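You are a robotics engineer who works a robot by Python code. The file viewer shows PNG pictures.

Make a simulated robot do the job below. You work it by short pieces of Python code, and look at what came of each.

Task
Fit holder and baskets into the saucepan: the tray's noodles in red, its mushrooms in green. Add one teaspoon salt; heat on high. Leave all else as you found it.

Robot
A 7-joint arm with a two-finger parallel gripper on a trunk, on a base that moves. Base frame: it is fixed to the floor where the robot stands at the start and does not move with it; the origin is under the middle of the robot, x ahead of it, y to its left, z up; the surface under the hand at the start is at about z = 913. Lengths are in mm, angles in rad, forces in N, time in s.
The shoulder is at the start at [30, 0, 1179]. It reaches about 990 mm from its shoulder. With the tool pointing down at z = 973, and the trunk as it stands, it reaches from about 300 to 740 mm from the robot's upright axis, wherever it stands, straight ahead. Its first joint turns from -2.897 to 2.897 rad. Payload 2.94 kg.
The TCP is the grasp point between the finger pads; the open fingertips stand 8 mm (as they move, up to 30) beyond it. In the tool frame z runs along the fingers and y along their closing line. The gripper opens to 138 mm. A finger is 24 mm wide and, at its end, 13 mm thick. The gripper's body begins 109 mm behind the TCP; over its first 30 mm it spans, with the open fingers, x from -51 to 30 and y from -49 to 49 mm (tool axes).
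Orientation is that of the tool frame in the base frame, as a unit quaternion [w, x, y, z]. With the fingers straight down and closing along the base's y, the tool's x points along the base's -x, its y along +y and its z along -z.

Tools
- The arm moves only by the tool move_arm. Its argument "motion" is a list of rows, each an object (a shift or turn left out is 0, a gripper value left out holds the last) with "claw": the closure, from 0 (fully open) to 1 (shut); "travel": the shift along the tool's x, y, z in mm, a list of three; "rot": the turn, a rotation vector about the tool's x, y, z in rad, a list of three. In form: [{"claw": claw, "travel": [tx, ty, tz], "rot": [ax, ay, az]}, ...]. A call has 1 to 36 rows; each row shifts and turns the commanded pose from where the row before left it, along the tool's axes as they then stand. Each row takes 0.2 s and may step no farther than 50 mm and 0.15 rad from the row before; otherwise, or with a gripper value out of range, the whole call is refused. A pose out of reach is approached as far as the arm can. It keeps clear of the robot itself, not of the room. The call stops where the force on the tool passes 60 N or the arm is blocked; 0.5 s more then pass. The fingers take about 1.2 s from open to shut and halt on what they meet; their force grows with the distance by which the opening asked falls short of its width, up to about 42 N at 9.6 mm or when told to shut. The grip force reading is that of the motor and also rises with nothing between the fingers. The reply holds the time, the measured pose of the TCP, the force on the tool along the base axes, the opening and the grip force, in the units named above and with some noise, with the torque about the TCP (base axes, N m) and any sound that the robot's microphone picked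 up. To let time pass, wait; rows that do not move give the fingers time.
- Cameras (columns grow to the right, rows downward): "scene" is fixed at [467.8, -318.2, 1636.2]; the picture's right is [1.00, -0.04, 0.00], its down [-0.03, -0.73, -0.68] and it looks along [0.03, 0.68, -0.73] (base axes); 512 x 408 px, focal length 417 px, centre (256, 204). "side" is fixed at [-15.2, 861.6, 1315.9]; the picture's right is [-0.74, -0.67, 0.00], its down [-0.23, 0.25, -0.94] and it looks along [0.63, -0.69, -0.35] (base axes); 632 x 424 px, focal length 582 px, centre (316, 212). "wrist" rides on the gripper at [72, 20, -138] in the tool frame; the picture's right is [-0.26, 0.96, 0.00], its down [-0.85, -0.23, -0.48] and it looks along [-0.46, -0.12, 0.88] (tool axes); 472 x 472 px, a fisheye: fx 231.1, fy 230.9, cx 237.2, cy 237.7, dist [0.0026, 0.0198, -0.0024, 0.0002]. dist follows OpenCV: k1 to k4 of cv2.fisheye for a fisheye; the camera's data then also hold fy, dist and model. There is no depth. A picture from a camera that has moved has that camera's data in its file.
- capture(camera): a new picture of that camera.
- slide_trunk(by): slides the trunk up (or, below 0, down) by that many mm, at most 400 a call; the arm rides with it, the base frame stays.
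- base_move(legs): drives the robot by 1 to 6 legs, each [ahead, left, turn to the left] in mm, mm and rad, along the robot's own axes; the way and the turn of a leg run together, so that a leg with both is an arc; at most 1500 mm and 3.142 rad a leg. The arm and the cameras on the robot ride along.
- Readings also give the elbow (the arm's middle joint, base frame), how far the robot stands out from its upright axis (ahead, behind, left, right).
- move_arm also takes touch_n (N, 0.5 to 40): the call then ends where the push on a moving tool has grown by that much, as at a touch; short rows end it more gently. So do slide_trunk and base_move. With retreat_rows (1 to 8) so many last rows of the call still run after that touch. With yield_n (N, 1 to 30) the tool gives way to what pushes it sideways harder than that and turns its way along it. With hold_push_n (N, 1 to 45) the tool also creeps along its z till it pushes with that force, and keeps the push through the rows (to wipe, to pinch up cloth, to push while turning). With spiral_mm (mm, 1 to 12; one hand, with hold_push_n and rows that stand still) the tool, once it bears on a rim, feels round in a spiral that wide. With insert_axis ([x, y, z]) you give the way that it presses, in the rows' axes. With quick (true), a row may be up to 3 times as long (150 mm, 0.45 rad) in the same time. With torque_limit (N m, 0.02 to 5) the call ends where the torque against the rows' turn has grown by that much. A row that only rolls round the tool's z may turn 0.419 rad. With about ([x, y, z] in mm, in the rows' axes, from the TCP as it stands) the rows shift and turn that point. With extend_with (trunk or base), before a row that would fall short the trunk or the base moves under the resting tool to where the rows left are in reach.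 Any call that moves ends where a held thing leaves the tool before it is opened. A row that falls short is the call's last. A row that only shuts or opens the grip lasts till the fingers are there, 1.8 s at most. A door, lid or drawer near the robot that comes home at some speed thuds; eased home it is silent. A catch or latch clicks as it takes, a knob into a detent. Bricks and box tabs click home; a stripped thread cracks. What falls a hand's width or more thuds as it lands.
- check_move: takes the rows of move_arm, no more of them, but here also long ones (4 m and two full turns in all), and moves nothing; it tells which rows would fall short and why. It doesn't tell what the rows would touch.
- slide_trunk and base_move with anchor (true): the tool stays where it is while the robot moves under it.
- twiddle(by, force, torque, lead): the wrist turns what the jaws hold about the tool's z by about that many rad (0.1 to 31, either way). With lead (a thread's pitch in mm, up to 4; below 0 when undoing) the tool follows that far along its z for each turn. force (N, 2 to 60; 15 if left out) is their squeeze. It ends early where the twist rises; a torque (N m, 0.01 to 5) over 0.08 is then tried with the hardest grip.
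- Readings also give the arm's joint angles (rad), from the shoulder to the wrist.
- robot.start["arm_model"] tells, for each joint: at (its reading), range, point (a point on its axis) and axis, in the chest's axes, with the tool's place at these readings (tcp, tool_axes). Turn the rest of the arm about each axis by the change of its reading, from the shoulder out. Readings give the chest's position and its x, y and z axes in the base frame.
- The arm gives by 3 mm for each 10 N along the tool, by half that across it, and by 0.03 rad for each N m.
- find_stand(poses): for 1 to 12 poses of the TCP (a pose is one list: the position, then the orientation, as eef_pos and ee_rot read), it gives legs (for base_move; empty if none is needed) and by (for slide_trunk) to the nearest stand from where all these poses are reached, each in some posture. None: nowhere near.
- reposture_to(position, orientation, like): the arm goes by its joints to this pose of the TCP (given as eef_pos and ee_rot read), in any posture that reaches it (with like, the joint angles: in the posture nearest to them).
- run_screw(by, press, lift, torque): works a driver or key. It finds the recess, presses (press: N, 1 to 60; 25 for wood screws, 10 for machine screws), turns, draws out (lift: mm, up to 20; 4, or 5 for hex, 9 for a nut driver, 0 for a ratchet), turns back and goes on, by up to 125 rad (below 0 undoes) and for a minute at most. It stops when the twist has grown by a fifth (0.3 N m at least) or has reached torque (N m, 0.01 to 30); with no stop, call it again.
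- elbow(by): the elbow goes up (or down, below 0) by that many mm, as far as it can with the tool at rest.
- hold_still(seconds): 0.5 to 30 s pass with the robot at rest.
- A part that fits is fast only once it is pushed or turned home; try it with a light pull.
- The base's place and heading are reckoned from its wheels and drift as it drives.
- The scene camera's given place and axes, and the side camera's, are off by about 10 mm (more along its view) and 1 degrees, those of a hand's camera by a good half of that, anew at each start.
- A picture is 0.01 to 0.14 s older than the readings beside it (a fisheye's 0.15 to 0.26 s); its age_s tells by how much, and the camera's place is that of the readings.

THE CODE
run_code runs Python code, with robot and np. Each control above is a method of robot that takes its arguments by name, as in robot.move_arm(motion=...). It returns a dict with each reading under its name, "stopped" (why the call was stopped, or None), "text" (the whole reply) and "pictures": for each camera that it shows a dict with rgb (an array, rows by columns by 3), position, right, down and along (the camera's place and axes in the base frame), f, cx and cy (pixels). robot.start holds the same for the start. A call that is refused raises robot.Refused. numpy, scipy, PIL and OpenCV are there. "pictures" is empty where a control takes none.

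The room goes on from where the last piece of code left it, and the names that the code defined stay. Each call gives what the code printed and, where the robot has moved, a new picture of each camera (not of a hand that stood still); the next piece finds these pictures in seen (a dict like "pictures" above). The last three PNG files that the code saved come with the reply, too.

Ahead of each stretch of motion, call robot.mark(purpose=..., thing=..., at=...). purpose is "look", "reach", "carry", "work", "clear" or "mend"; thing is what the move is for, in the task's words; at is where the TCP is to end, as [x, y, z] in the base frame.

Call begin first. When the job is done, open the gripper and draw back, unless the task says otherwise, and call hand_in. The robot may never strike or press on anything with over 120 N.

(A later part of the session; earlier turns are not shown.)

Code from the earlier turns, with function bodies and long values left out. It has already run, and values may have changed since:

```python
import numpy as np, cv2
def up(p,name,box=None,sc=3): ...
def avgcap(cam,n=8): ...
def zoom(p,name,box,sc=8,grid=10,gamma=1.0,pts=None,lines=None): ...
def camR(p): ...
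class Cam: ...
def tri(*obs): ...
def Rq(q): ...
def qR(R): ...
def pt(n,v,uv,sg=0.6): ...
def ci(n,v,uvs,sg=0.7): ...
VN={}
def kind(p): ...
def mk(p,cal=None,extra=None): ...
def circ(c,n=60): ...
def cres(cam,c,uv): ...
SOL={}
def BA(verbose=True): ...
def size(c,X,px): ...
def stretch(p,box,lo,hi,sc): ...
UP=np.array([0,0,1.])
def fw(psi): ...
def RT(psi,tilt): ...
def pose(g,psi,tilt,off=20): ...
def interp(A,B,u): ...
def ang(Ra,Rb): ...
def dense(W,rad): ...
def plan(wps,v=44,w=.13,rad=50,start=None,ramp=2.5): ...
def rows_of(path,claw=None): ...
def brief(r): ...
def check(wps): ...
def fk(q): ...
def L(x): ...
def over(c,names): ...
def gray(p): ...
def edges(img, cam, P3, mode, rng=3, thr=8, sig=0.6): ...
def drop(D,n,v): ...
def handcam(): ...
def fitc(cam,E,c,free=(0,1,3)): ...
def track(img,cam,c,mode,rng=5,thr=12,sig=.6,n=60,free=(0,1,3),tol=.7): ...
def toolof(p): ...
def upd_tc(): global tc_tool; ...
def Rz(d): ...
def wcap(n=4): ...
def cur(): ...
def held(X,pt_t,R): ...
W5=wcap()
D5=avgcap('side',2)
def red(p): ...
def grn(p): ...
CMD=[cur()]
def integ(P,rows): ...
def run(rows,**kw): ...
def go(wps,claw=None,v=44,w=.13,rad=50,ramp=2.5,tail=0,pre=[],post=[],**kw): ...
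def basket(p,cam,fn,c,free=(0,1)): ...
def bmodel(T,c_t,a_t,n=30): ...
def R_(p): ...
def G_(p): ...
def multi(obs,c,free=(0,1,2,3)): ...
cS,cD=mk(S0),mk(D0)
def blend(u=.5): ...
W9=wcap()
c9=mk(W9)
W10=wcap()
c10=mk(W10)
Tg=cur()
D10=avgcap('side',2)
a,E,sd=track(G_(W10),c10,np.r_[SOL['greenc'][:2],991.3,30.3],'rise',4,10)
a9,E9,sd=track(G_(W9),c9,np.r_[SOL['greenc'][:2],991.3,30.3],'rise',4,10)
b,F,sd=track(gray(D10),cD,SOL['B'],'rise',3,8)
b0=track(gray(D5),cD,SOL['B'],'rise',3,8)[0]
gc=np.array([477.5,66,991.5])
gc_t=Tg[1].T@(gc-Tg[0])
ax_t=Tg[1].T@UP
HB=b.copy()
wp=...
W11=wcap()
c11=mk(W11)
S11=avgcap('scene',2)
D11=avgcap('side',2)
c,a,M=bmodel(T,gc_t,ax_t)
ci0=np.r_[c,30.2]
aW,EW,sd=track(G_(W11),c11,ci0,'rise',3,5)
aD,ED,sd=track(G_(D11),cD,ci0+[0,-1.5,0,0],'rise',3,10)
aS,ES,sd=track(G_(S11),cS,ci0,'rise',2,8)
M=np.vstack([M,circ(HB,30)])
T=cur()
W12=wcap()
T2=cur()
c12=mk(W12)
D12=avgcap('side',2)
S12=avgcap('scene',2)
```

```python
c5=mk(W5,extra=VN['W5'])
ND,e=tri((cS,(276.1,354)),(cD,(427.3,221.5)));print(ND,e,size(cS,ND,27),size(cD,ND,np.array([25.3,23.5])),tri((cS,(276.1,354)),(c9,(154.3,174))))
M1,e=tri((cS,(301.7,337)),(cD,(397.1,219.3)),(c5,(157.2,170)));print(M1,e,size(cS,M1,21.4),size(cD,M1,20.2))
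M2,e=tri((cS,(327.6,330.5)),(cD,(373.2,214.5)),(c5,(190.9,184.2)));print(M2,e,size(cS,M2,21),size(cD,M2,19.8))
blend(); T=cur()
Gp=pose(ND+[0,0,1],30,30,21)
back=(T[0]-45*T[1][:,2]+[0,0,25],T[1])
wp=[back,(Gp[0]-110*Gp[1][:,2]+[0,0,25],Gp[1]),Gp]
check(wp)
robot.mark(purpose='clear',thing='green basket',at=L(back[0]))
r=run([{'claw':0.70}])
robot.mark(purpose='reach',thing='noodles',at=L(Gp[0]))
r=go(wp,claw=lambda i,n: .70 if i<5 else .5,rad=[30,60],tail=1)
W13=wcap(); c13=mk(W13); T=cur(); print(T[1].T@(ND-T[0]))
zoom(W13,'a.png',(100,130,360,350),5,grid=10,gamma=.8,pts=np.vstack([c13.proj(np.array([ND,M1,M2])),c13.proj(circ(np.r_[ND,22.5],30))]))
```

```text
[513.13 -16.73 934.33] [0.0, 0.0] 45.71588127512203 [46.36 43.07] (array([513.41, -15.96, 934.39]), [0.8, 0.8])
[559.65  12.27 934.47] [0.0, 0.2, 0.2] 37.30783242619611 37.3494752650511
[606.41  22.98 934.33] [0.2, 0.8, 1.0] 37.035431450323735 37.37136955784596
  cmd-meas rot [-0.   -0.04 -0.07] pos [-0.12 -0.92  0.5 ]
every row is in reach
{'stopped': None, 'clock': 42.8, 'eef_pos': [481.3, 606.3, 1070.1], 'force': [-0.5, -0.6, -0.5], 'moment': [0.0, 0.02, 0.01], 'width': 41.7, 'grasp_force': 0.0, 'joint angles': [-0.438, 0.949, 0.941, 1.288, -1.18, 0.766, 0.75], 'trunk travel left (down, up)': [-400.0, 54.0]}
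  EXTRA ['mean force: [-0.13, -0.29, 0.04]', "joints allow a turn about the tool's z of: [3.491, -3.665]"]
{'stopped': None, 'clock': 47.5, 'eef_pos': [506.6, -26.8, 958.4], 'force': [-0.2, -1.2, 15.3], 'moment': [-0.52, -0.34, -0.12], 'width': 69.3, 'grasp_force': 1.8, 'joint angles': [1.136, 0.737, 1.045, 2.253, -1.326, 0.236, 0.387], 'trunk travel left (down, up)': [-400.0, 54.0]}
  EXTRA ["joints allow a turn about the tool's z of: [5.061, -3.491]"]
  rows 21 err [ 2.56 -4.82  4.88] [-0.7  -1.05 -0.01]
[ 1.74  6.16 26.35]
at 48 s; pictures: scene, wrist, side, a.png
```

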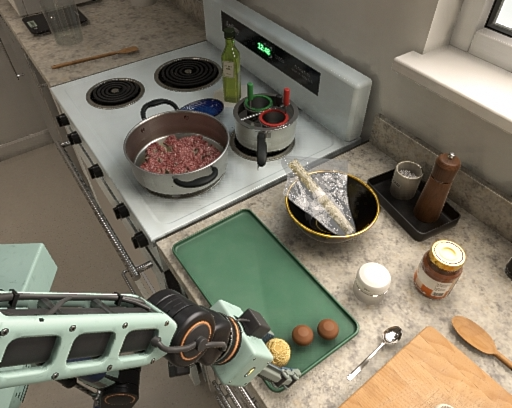

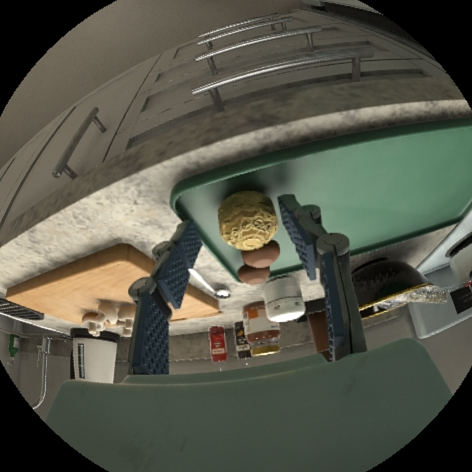

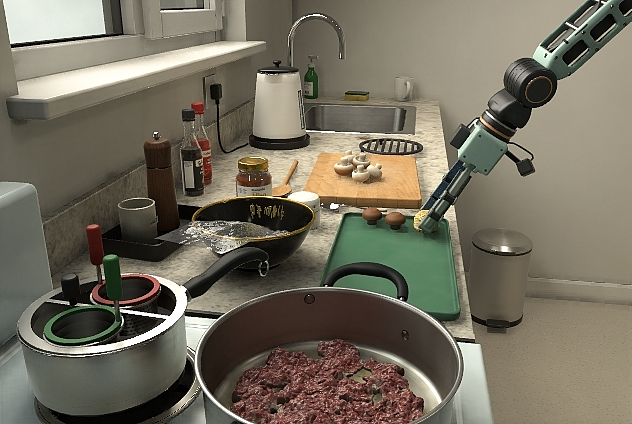

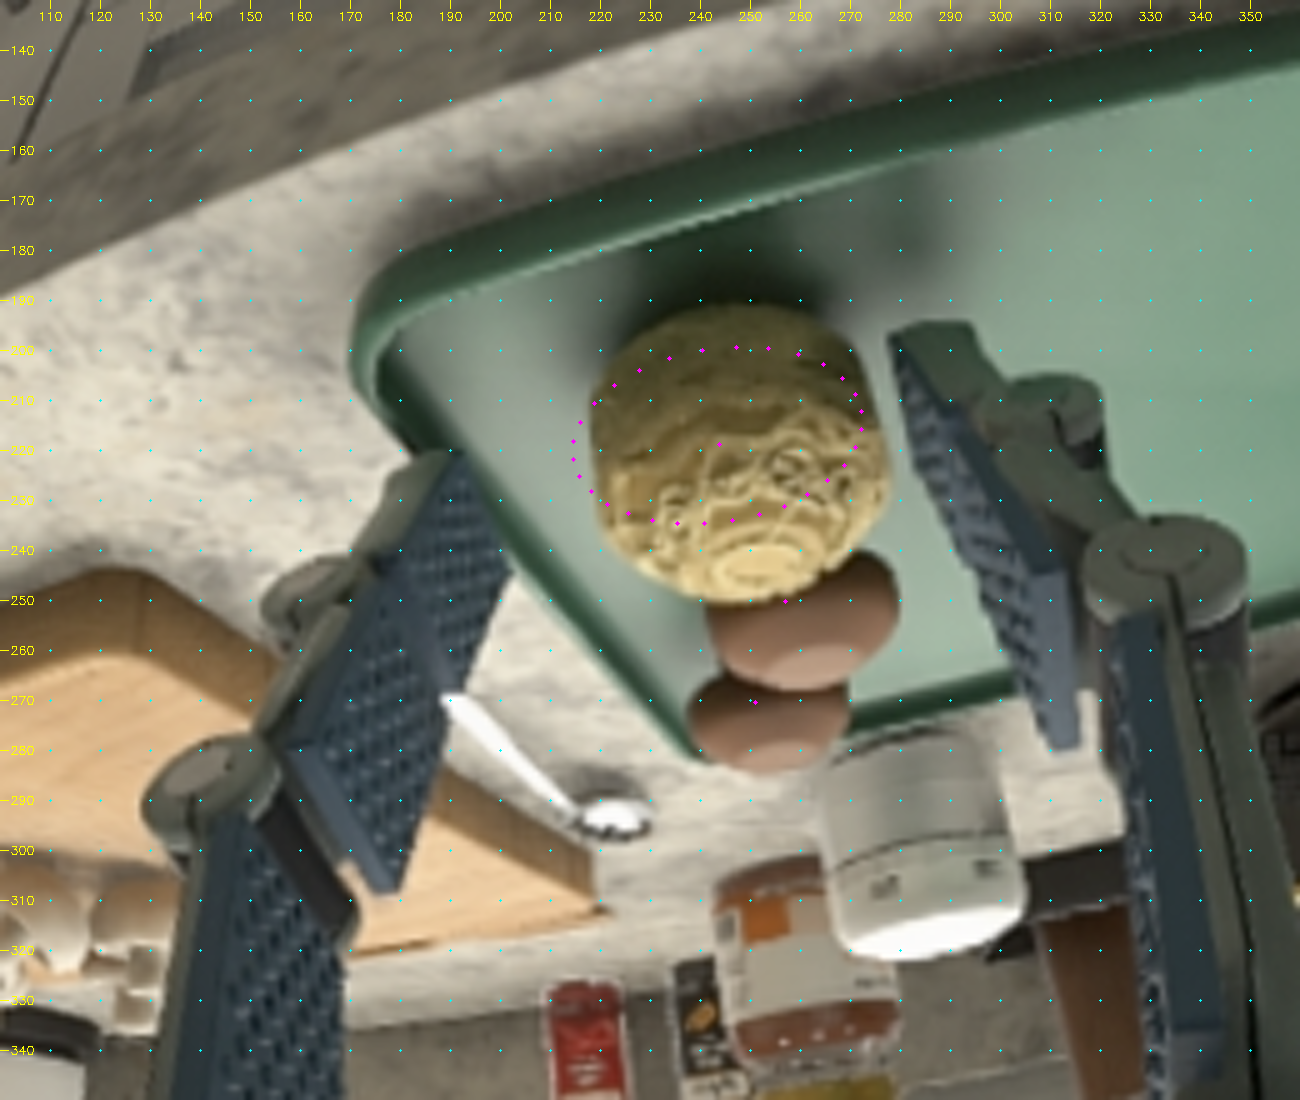

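```python
S13=avgcap('scene',2)
def shift(A,B,bx):
    a=gray(A)[bx[1]:bx[3],bx[0]:bx[2]].astype(np.float32);b=gray(B)[bx[1]:bx[3],bx[0]:bx[2]].astype(np.float32)
    return cv2.findTransformECC(a,b,np.eye(2,3,dtype=np.float32),cv2.MOTION_TRANSLATION)[1][:,2]
d=shift(S12,S13,(290,316,342,350)); dm=cS.onz(np.array([301.7,337])+d,934.4)-cS.onz(np.array([301.7,337]),934.4); print(d,dm)
N2=c13.onz(np.array([247.8,220]),934.3); print(N2,ND+dm,CMD[0][0],T[0])
N2=(N2+ND+dm)/2
Gp=pose(N2+[0,0,3],30,30,21)
robot.mark(purpose='mend',thing='noodles',at=L(Gp[0]))
C=CMD[0]
path=[C,(C[0]+[1,-1,7],C[1]),(Gp[0]+[0,0,5],C[1]),(Gp[0]+[0,0,4],C[1]),Gp]
r=run(rows_of(path,.6))
W14=wcap(); c14=mk(W14); T=cur(); print(T[1].T@(N2-T[0]))
zoom(W14,'a.png',(140,150,340,310),5,grid=10,gamma=.8,pts=c14.proj(circ(np.r_[N2,22.5],30)))
```

```text
[ 0.95 -1.73] [2.01 3.14 0.  ]
[514.26 -12.96 934.3 ] [515.14 -13.59 934.33] [504.04 -21.98 953.52] [505.67 -27.57 958.04]
{'stopped': None, 'clock': 48.9, 'eef_pos': [505.5, -19.2, 955.0], 'force': [0.4, 0.4, 1.4], 'moment': [0.03, -0.02, 0.02], 'width': 55.2, 'grasp_force': 0.0, 'joint angles': [1.129, 0.752, 1.056, 2.25, -1.297, 0.25, 0.375], 'trunk travel left (down, up)': [-400.0, 54.0]}
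  EXTRA ["joints allow a turn about the tool's z of: [5.061, -3.491]"]
[ 1.02 -0.42 22.97]
at 49 s; pictures: scene, wrist, side, a.png
```

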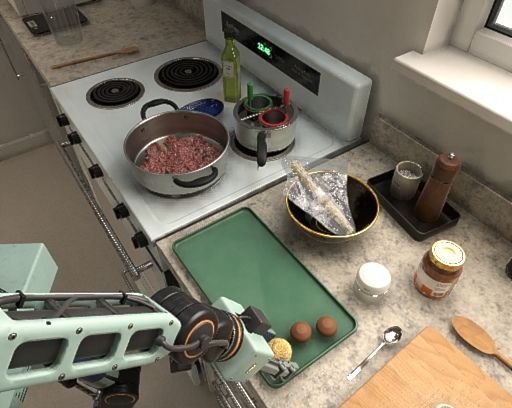

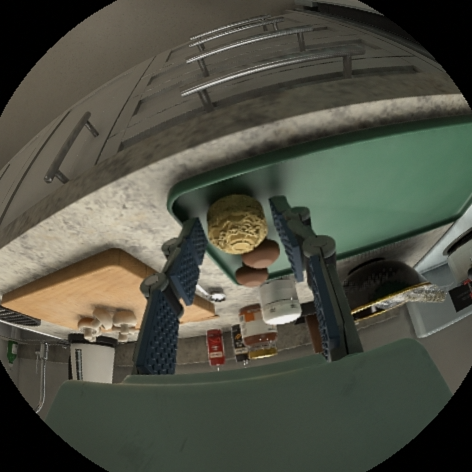

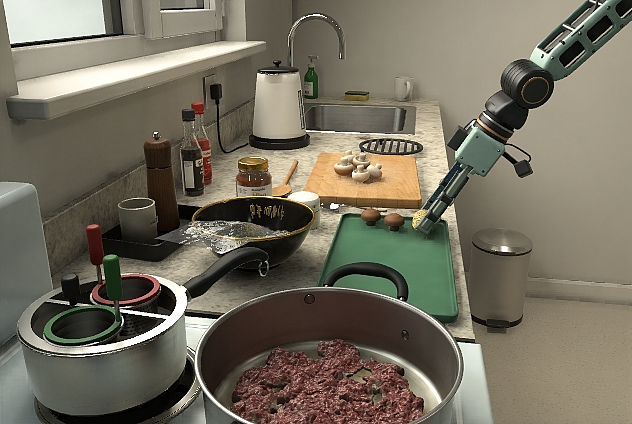

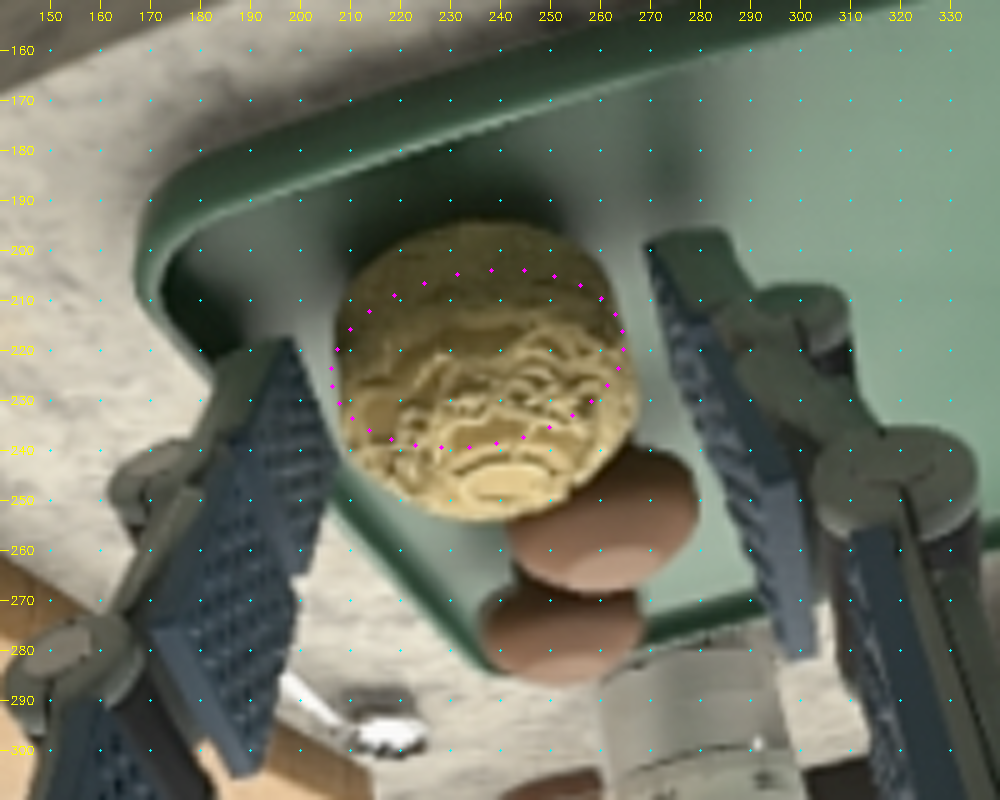

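```python
def cl(w): return 1-w/138.2
robot.mark(purpose='reach',thing='noodles',at=L(Gp[0]))
r=run([{'claw':cl(42)}])
W15=wcap(2); c15=mk(W15); Tg=cur(); D15=avgcap('side',2); S15=avgcap('scene',2)
RB=np.r_[542,568.5,1010.5,30.1];GB=np.r_[506,636,1010.5,30.1]
def rimfit(obs,fn,c):
    O=[(cam,track(fn(p),cam,c,'rise',rg,8)[1]) for p,cam,rg in obs]; return multi(O,c)
RB,sd=rimfit([(D15,cD,3),(S15,cS,2),(W11,c11,3)],R_,RB);print(RB,sd)
GB,sd=rimfit([(D15,cD,3),(S15,cS,2),(W12,c12,3)],G_,GB);print(GB,sd)
zoom(S15,'a.png',(225,75,305,140),14,gamma=.8,pts=np.vstack([cS.proj(circ(x,24)) for x in(RB,GB)]))
zoom(D15,'b.png',(5,205,205,375),6,gamma=.8,pts=np.vstack([cD.proj(circ(x,24)) for x in(RB,GB)]))
```

```text
{'stopped': None, 'clock': 49.9, 'eef_pos': [505.4, -19.3, 954.8], 'force': [0.5, 0.0, -0.6], 'moment': [-0.02, 0.01, 0.01], 'width': 42.4, 'grasp_force': 1.1, 'joint angles': [1.129, 0.752, 1.054, 2.25, -1.297, 0.25, 0.375], 'trunk travel left (down, up)': [-400.0, 54.0]}
  EXTRA ['mean force: [0.03, -0.08, -0.43]', "joints allow a turn about the tool's z of: [5.061, -3.491]"]
[ 540.21  568.55 1011.32   29.79] 0.55
[ 506.7   636.22 1010.85   29.91] 0.32
at 50 s; pictures: scene, wrist, side, a.png, b.png
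```

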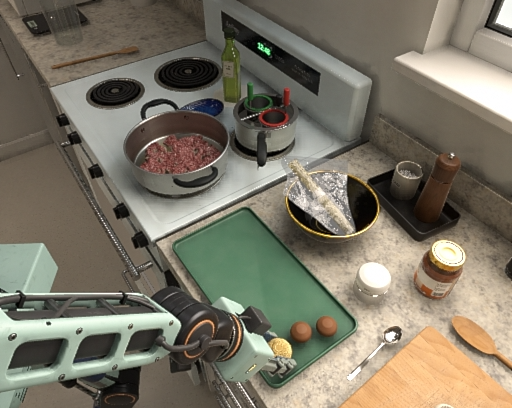

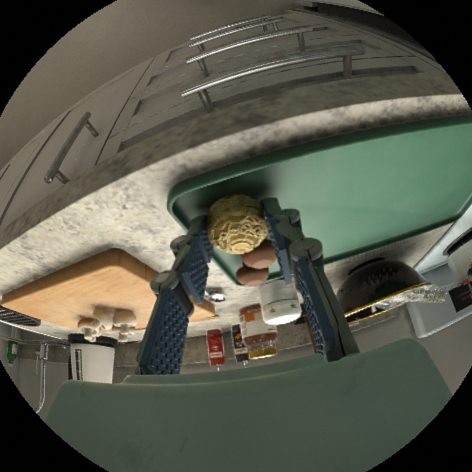

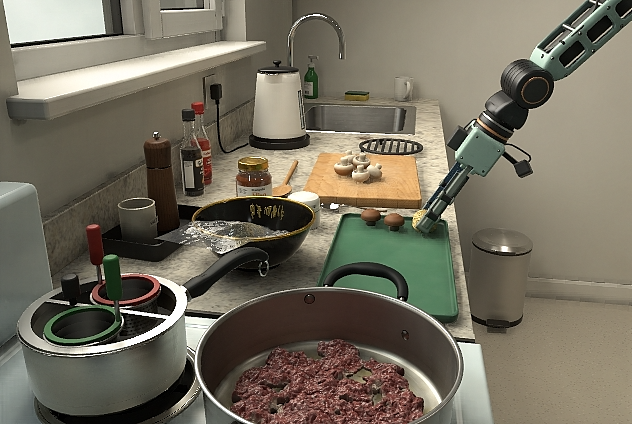

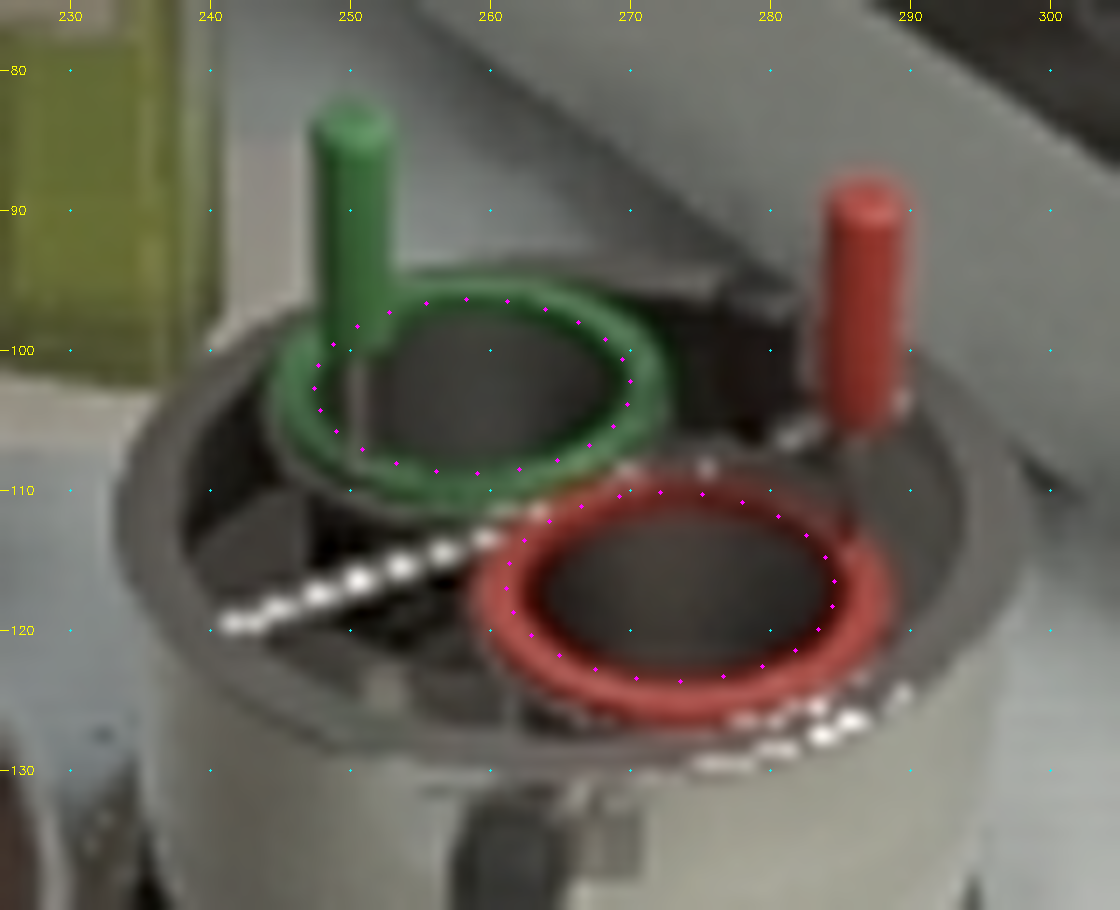

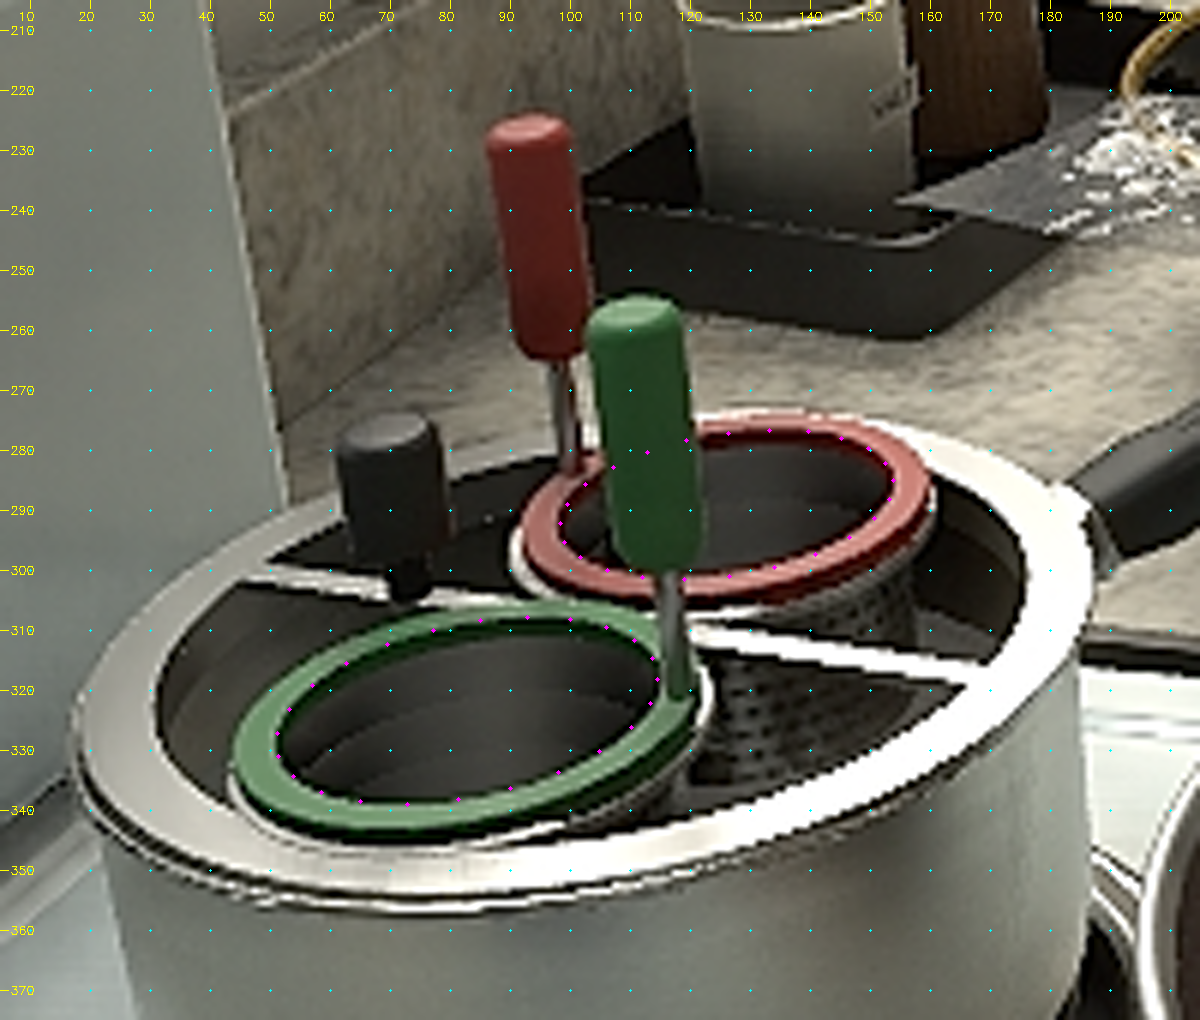

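```python
r=run([{'claw':cl(38.9)}])
if r['grasp_force']>4:
    n_t=np.array([0.5,0,23.]); R1=RT(52,30); RC=np.array([541.2,568.3,1028.5])
    wp=[held([505,10,1090],n_t,RT(32,30)),held(RC-38*fw(60)+[0,0,60],n_t,R1),held(RC-4*fw(52)+[0,0,16],n_t,R1),held(RC-1*fw(52),n_t,R1)]
    check(wp)
    robot.mark(purpose='carry',thing='noodles',at=L(wp[-1][0]))
    r=go(wp,rad=[70,35,10],tail=1,ramp=3.5)
    W16=wcap(2); c16=mk(W16); T=cur(); D16=avgcap('side',2); S16=avgcap('scene',2)
    X=T[0]+T[1]@n_t; print(X)
    zoom(D16,'a.png',(45,205,205,355),6,gamma=.8,pts=cD.proj(circ(np.r_[X,22],20)))
    zoom(W16,'b.png',(160,140,320,300),6,gamma=.8,pts=c16.proj(np.vstack([circ(np.r_[X,22],20),circ(RB,24)])))
```

```text
{'stopped': None, 'clock': 50.5, 'eef_pos': [505.4, -19.2, 954.8], 'force': [0.0, -0.6, -0.6], 'moment': [0.02, -0.01, -0.01], 'width': 42.4, 'grasp_force': 13.2, 'joint angles': [1.129, 0.752, 1.054, 2.25, -1.297, 0.25, 0.375], 'trunk travel left (down, up)': [-400.0, 54.0]}
  EXTRA ['mean force: [-0.01, 0.1, 0.21]', "joints allow a turn about the tool's z of: [5.061, -3.491]"]
every row is in reach
{'stopped': None, 'clock': 54.8, 'eef_pos': [533.2, 560.2, 1049.9], 'force': [0.0, -0.3, -0.9], 'moment': [-0.01, 0.0, -0.02], 'width': 42.4, 'grasp_force': 13.7, 'joint angles': [-0.323, 1.042, 1.021, 1.197, -1.107, 0.853, 0.489], 'trunk travel left (down, up)': [-400.0, 54.0]}
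  EXTRA ["joints allow a turn about the tool's z of: [3.665, -3.491]"]
  rows 20 err [-0.57  1.41  1.23] [-0.06 -0.21 -0.09]
[ 539.91  568.15 1027.67]
at 55 s; pictures: scene, wrist, side, a.png, b.png
```

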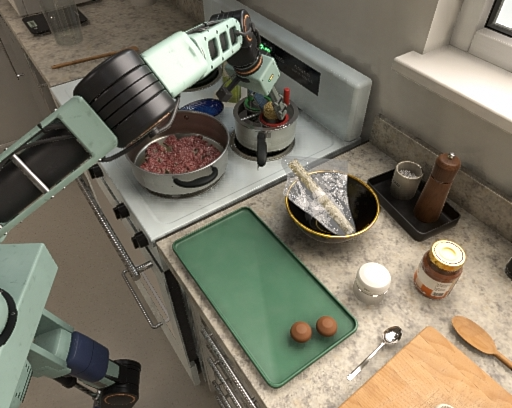

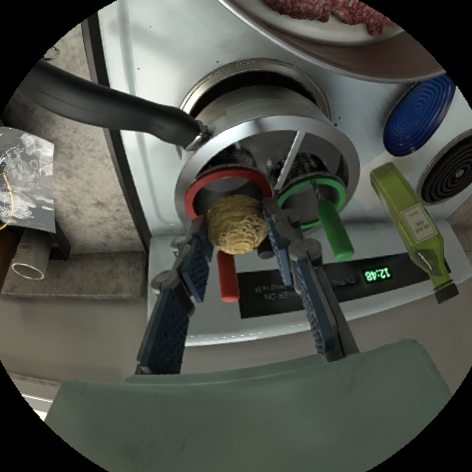

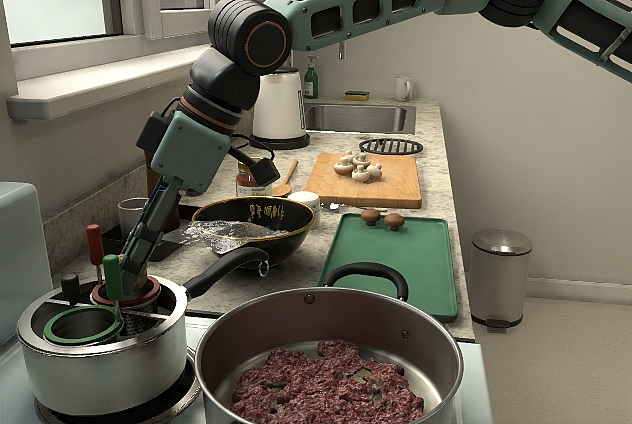

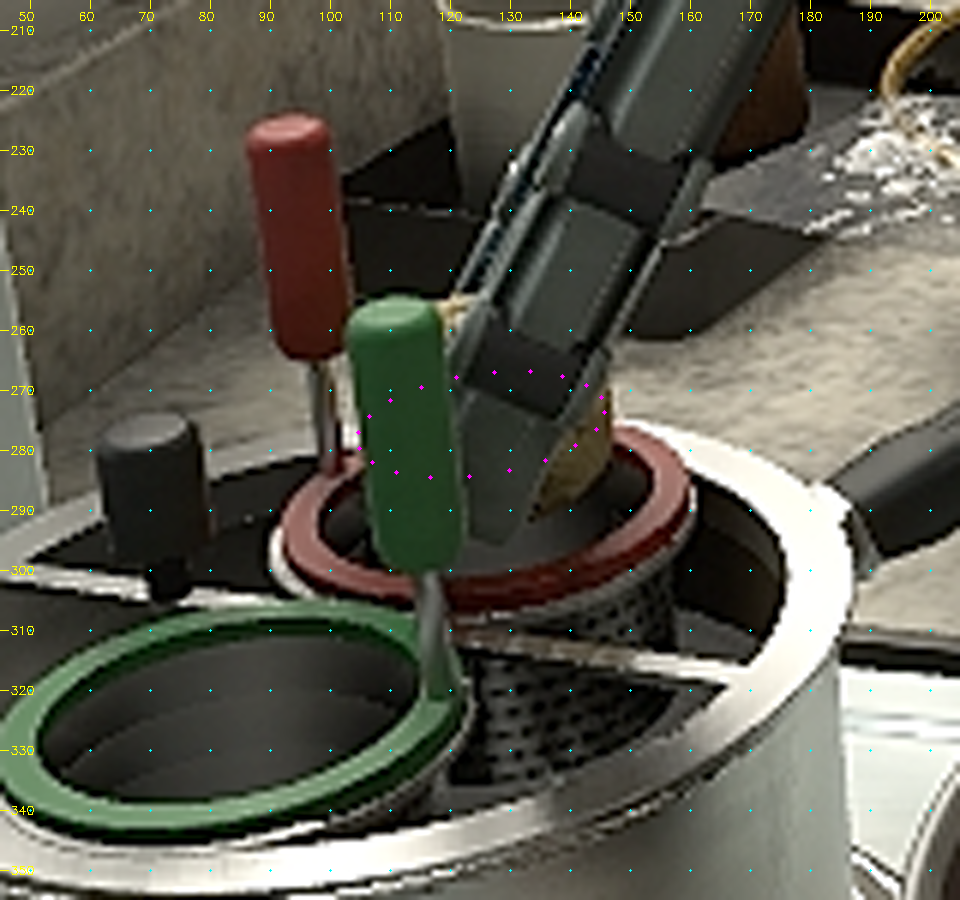

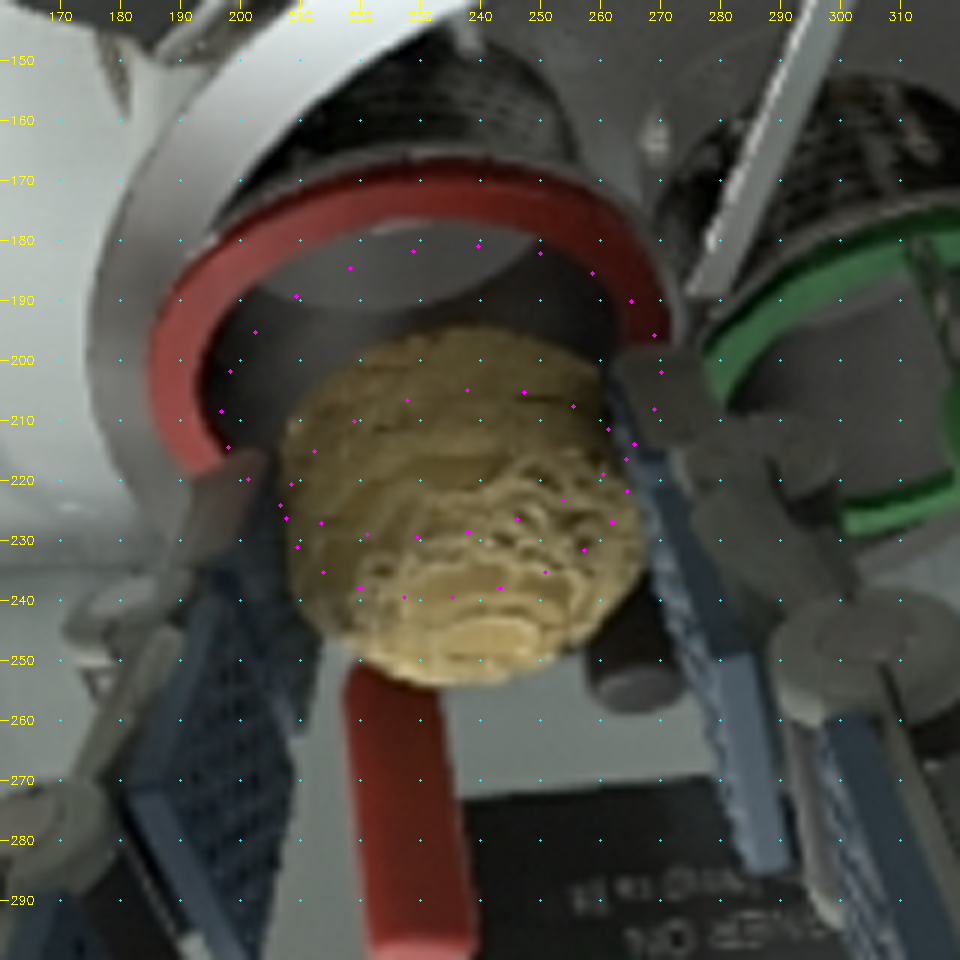

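```python
a,E,sd=track(R_(W16),c16,RB+[2,-3,-2,0],'rise',4,4); a,res=fitc(c16,E,np.r_[a[:3],30.2],(0,1,2)); print(a,len(E),sd)
blend(); T=cur()
dv=-3.3*T[1][:,1]+[0,0,-3]
r=run([{'travel':L(T[1].T@dv)},{'travel':[0,0,0]},{'claw':cl(51)},{'travel':[0,0,0]}])
W17=wcap(2); c17=mk(W17)
zoom(W17,'a.png',(160,140,320,300),6,gamma=.8)
d=shift(S12,S16,(290,316,342,350)); dm=cS.onz(np.array([301.7,337])+d,934.4)-cS.onz(np.array([301.7,337]),934.4); print(d,dm)
zoom(S16,'b.png',(250,305,370,395),9,pts=cS.proj(np.vstack([circ(np.r_[M+dm,18.5],20) for M in(M1,M2)])))
```

```text
[ 543.97  567.43 1004.69   30.2 ] 28 0.17256020017610973
  cmd-meas rot [-0.19 -0.21 -0.04] pos [-0.76  0.71 -0.82]
{'stopped': None, 'clock': 55.9, 'eef_pos': [536.1, 556.7, 1046.5], 'force': [-0.1, 0.0, 0.5], 'moment': [0.02, 0.01, -0.03], 'width': 50.4, 'grasp_force': 0.0, 'joint angles': [-0.316, 1.044, 1.018, 1.201, -1.108, 0.846, 0.487], 'trunk travel left (down, up)': [-400.0, 54.0]}
  EXTRA ['mean force: [-0.03, -0.22, -0.29]', "joints allow a turn about the tool's z of: [3.665, -3.491]"]
[-0.69 -4.82] [-0.25  9.02  0.  ]
at 56 s; pictures: scene, wrist, side, a.png, b.png
```

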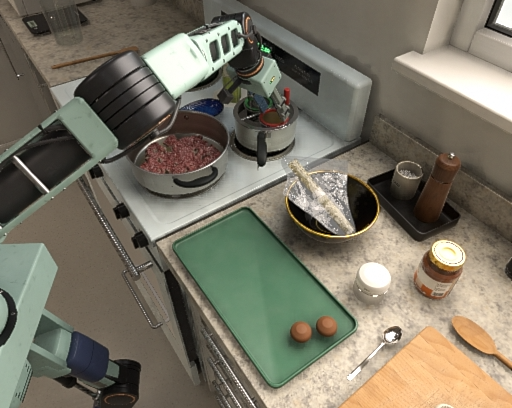

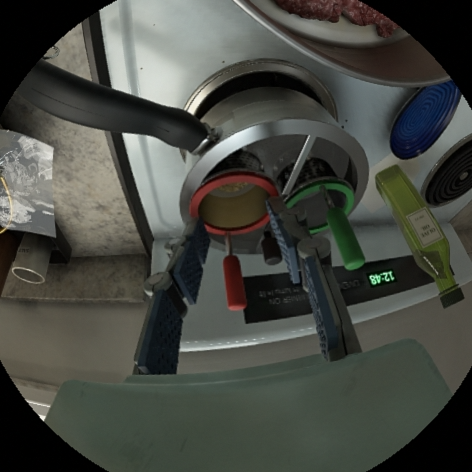

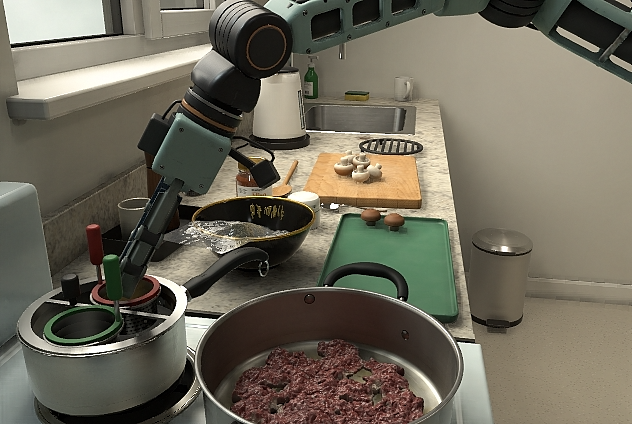

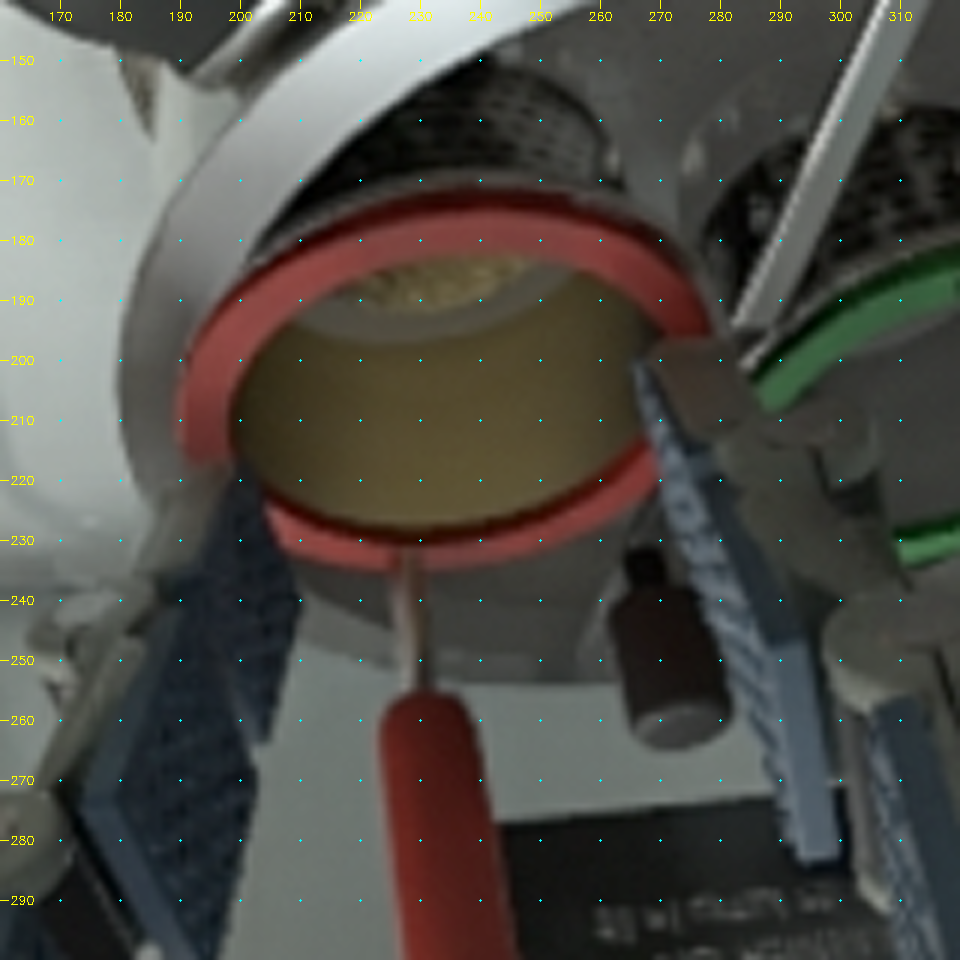

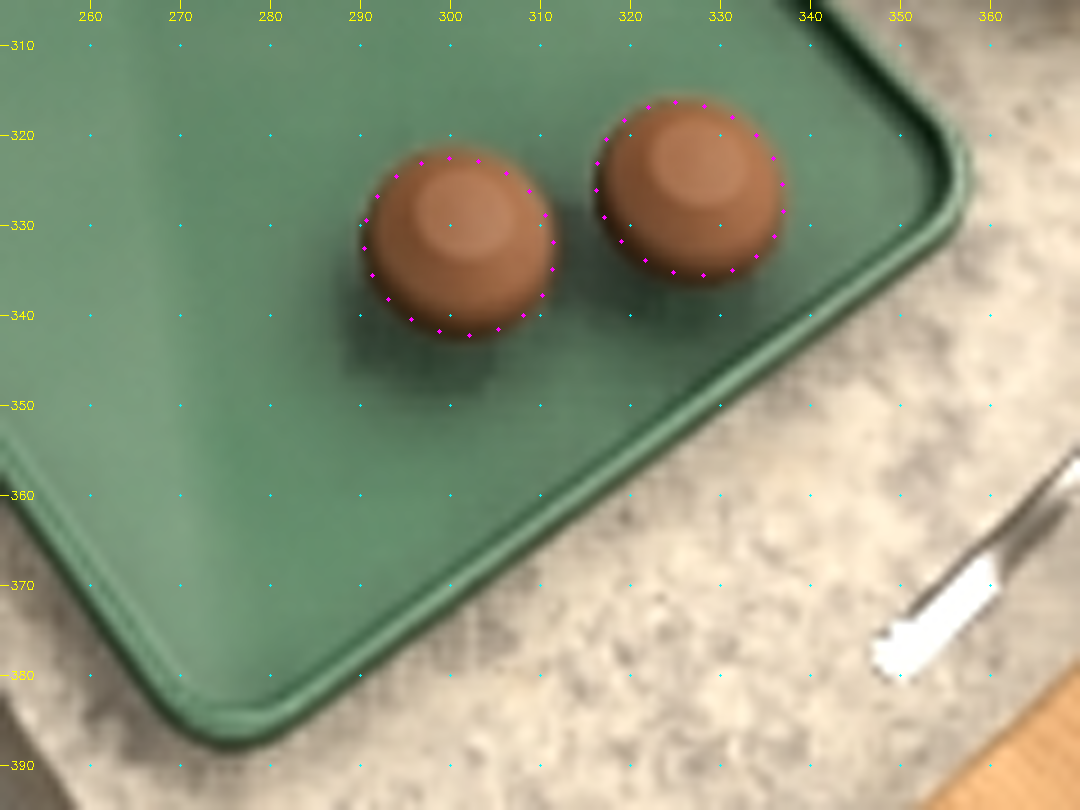

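```python
a,E,sd=track(R_(W17),c17,RB+[2,-3,-2,0],'rise',4,4); a,res=fitc(c17,E,np.r_[a[:3],30.2],(0,1,2)); print('red rim by wrist',a,len(E),sd)
M1n=M1+dm;M2n=M2+dm+[0,-.5,0]
blend(); T=cur()
Gp=pose(M1n+[0,0,.5],25,30,22)
back=(T[0]-60*T[1][:,2]+[0,0,25],T[1])
wp=[back,(Gp[0]-100*Gp[1][:,2]+[0,0,45],Gp[1]),Gp]
robot.mark(purpose='reach',thing='mushroom',at=L(Gp[0]))
r=go(wp,claw=lambda i,n: None if i<5 else cl(55),rad=[35,60],tail=1)
W18=wcap(3); c18=mk(W18); T=cur(); print(T[1].T@(M1n-T[0]))
zoom(W18,'a.png',(130,160,330,330),6,grid=10,gamma=.8,pts=c18.proj(circ(np.r_[M1n,18.5],30)))
```

```text
red rim by wrist [ 541.73  567.79 1011.05   30.2 ] 49 0.1584247257327351
  cmd-meas rot [ 0.06 -0.04 -0.02] pos [-1.18  0.12  1.13]
{'stopped': None, 'clock': 60.8, 'eef_pos': [551.0, 15.8, 953.0], 'force': [0.7, -0.3, 0.3], 'moment': [-0.02, 0.01, 0.03], 'width': 54.3, 'grasp_force': 0.0, 'joint angles': [0.806, 0.681, 0.841, 2.145, -1.328, 0.188, 0.641], 'trunk travel left (down, up)': [-400.0, 54.0]}
  EXTRA ["joints allow a turn about the tool's z of: [4.887, -3.665]"]
  rows 20 err [ 1.57 -0.84 -1.02] [ 0.03 -0.14 -0.02]
[ 1.94  0.27 19.53]
at 61 s; pictures: scene, wrist, side, a.png
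```

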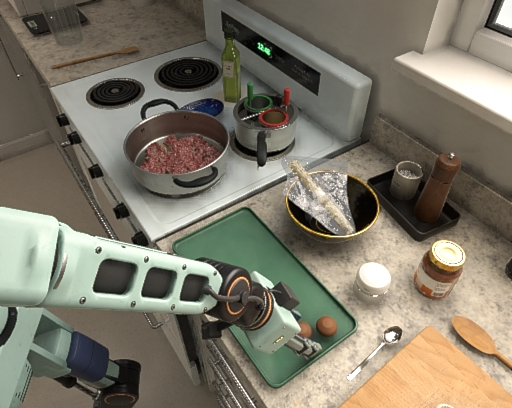

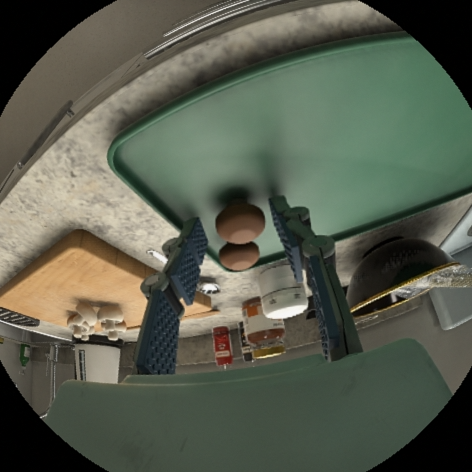

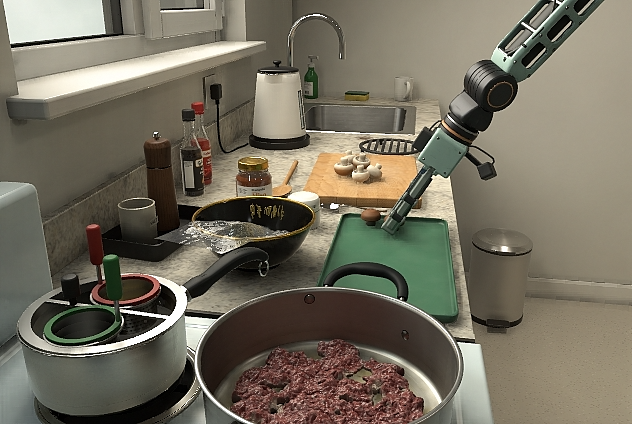

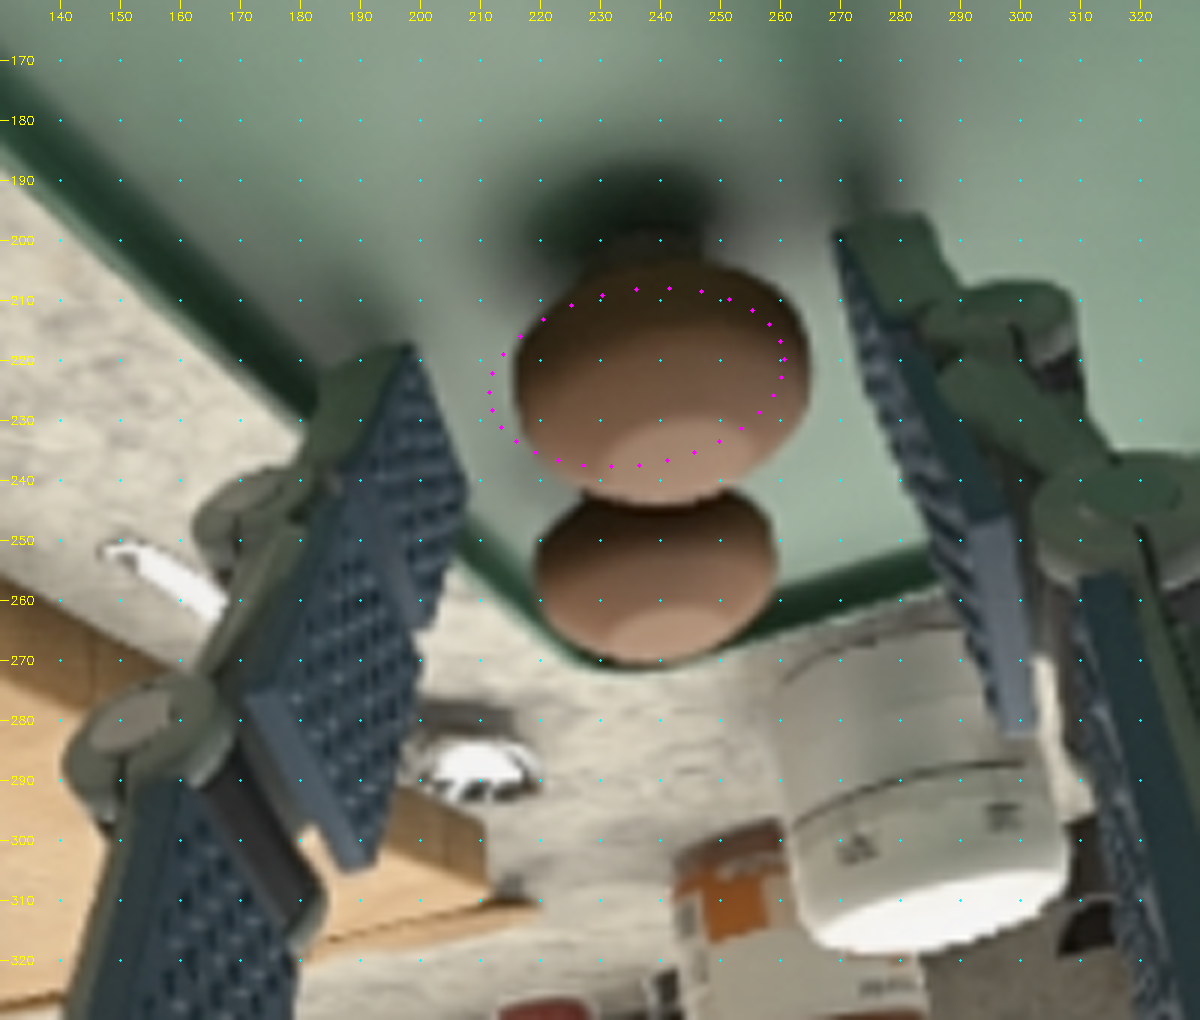

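```python
blend()
r=run([{'travel':[0,2.6,-1],'claw':cl(48)},{'claw':cl(33.3)}])
if r['grasp_force']<6: r=run([{'claw':cl(30.2)}])
GTOP=tri((cS,(250.3,84)),(cD,(110.8,257.3)));print(GTOP, np.degrees(np.arctan2(*(GB[:2]-GTOP[0][:2])[::-1])))
if r['grasp_force']>4:
    m_t=np.array([1.5,0,20.5]); R1=RT(48,30); GC=np.array([507.6,635.8,1030.])
    wp=[held([550,45,1115],m_t,RT(27,30)),held(GC+[0,-2,88],m_t,R1),held(GC+2*fw(48),m_t,R1)]
    check(wp)
    robot.mark(purpose='carry',thing='mushroom',at=L(wp[-1][0]))
    r=go([wp[0],held(GC+3*fw(48)+[0,0,92],m_t,R1),wp[2]],rad=[70,35],tail=1,ramp=3.5)
    W19=wcap(2); c19=mk(W19); T=cur(); D19=avgcap('side',2)
    X=T[0]+T[1]@m_t; print(X)
    zoom(D19,'a.png',(25,205,185,365),6,gamma=.8,pts=cD.proj(circ(np.r_[X,18.5],20)))
    zoom(W19,'b.png',(160,140,320,300),6,gamma=.8,pts=c19.proj(np.vstack([circ(np.r_[X,18.5],20),circ(GB,24)])))
```

```text
cmd-meas rot [ 0.04 -0.06  0.  ] pos [ 2.74  0.97 -1.68]
{'stopped': None, 'clock': 61.7, 'eef_pos': [550.0, 18.9, 953.8], 'force': [0.4, 0.3, 0.7], 'moment': [0.0, 0.0, 0.0], 'width': 37.1, 'grasp_force': 10.5, 'joint angles': [0.801, 0.674, 0.838, 2.149, -1.33, 0.187, 0.649], 'trunk travel left (down, up)': [-400.0, 54.0]}
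  EXTRA ["joints allow a turn about the tool's z of: [4.887, -3.665]"]
(array([ 484.76,  609.36, 1080.98]), [0.1, 0.1]) 50.761461576004784
every row is in reach
{'stopped': None, 'clock': 66.8, 'eef_pos': [501.6, 628.0, 1050.3], 'force': [0.0, -0.6, -0.2], 'moment': [-0.03, -0.02, 0.01], 'width': 37.1, 'grasp_force': 10.6, 'joint angles': [-0.552, 1.105, 0.958, 0.977, -1.122, 0.939, 0.588], 'trunk travel left (down, up)': [-400.0, 54.0]}
  EXTRA ["joints allow a turn about the tool's z of: [3.142, -3.491]"]
  rows 23 err [-1.35 -2.63  1.8 ] [0.06 0.06 0.06]
[ 506.88  636.09 1031.37]
at 67 s; pictures: scene, wrist, side, a.png, b.png
```

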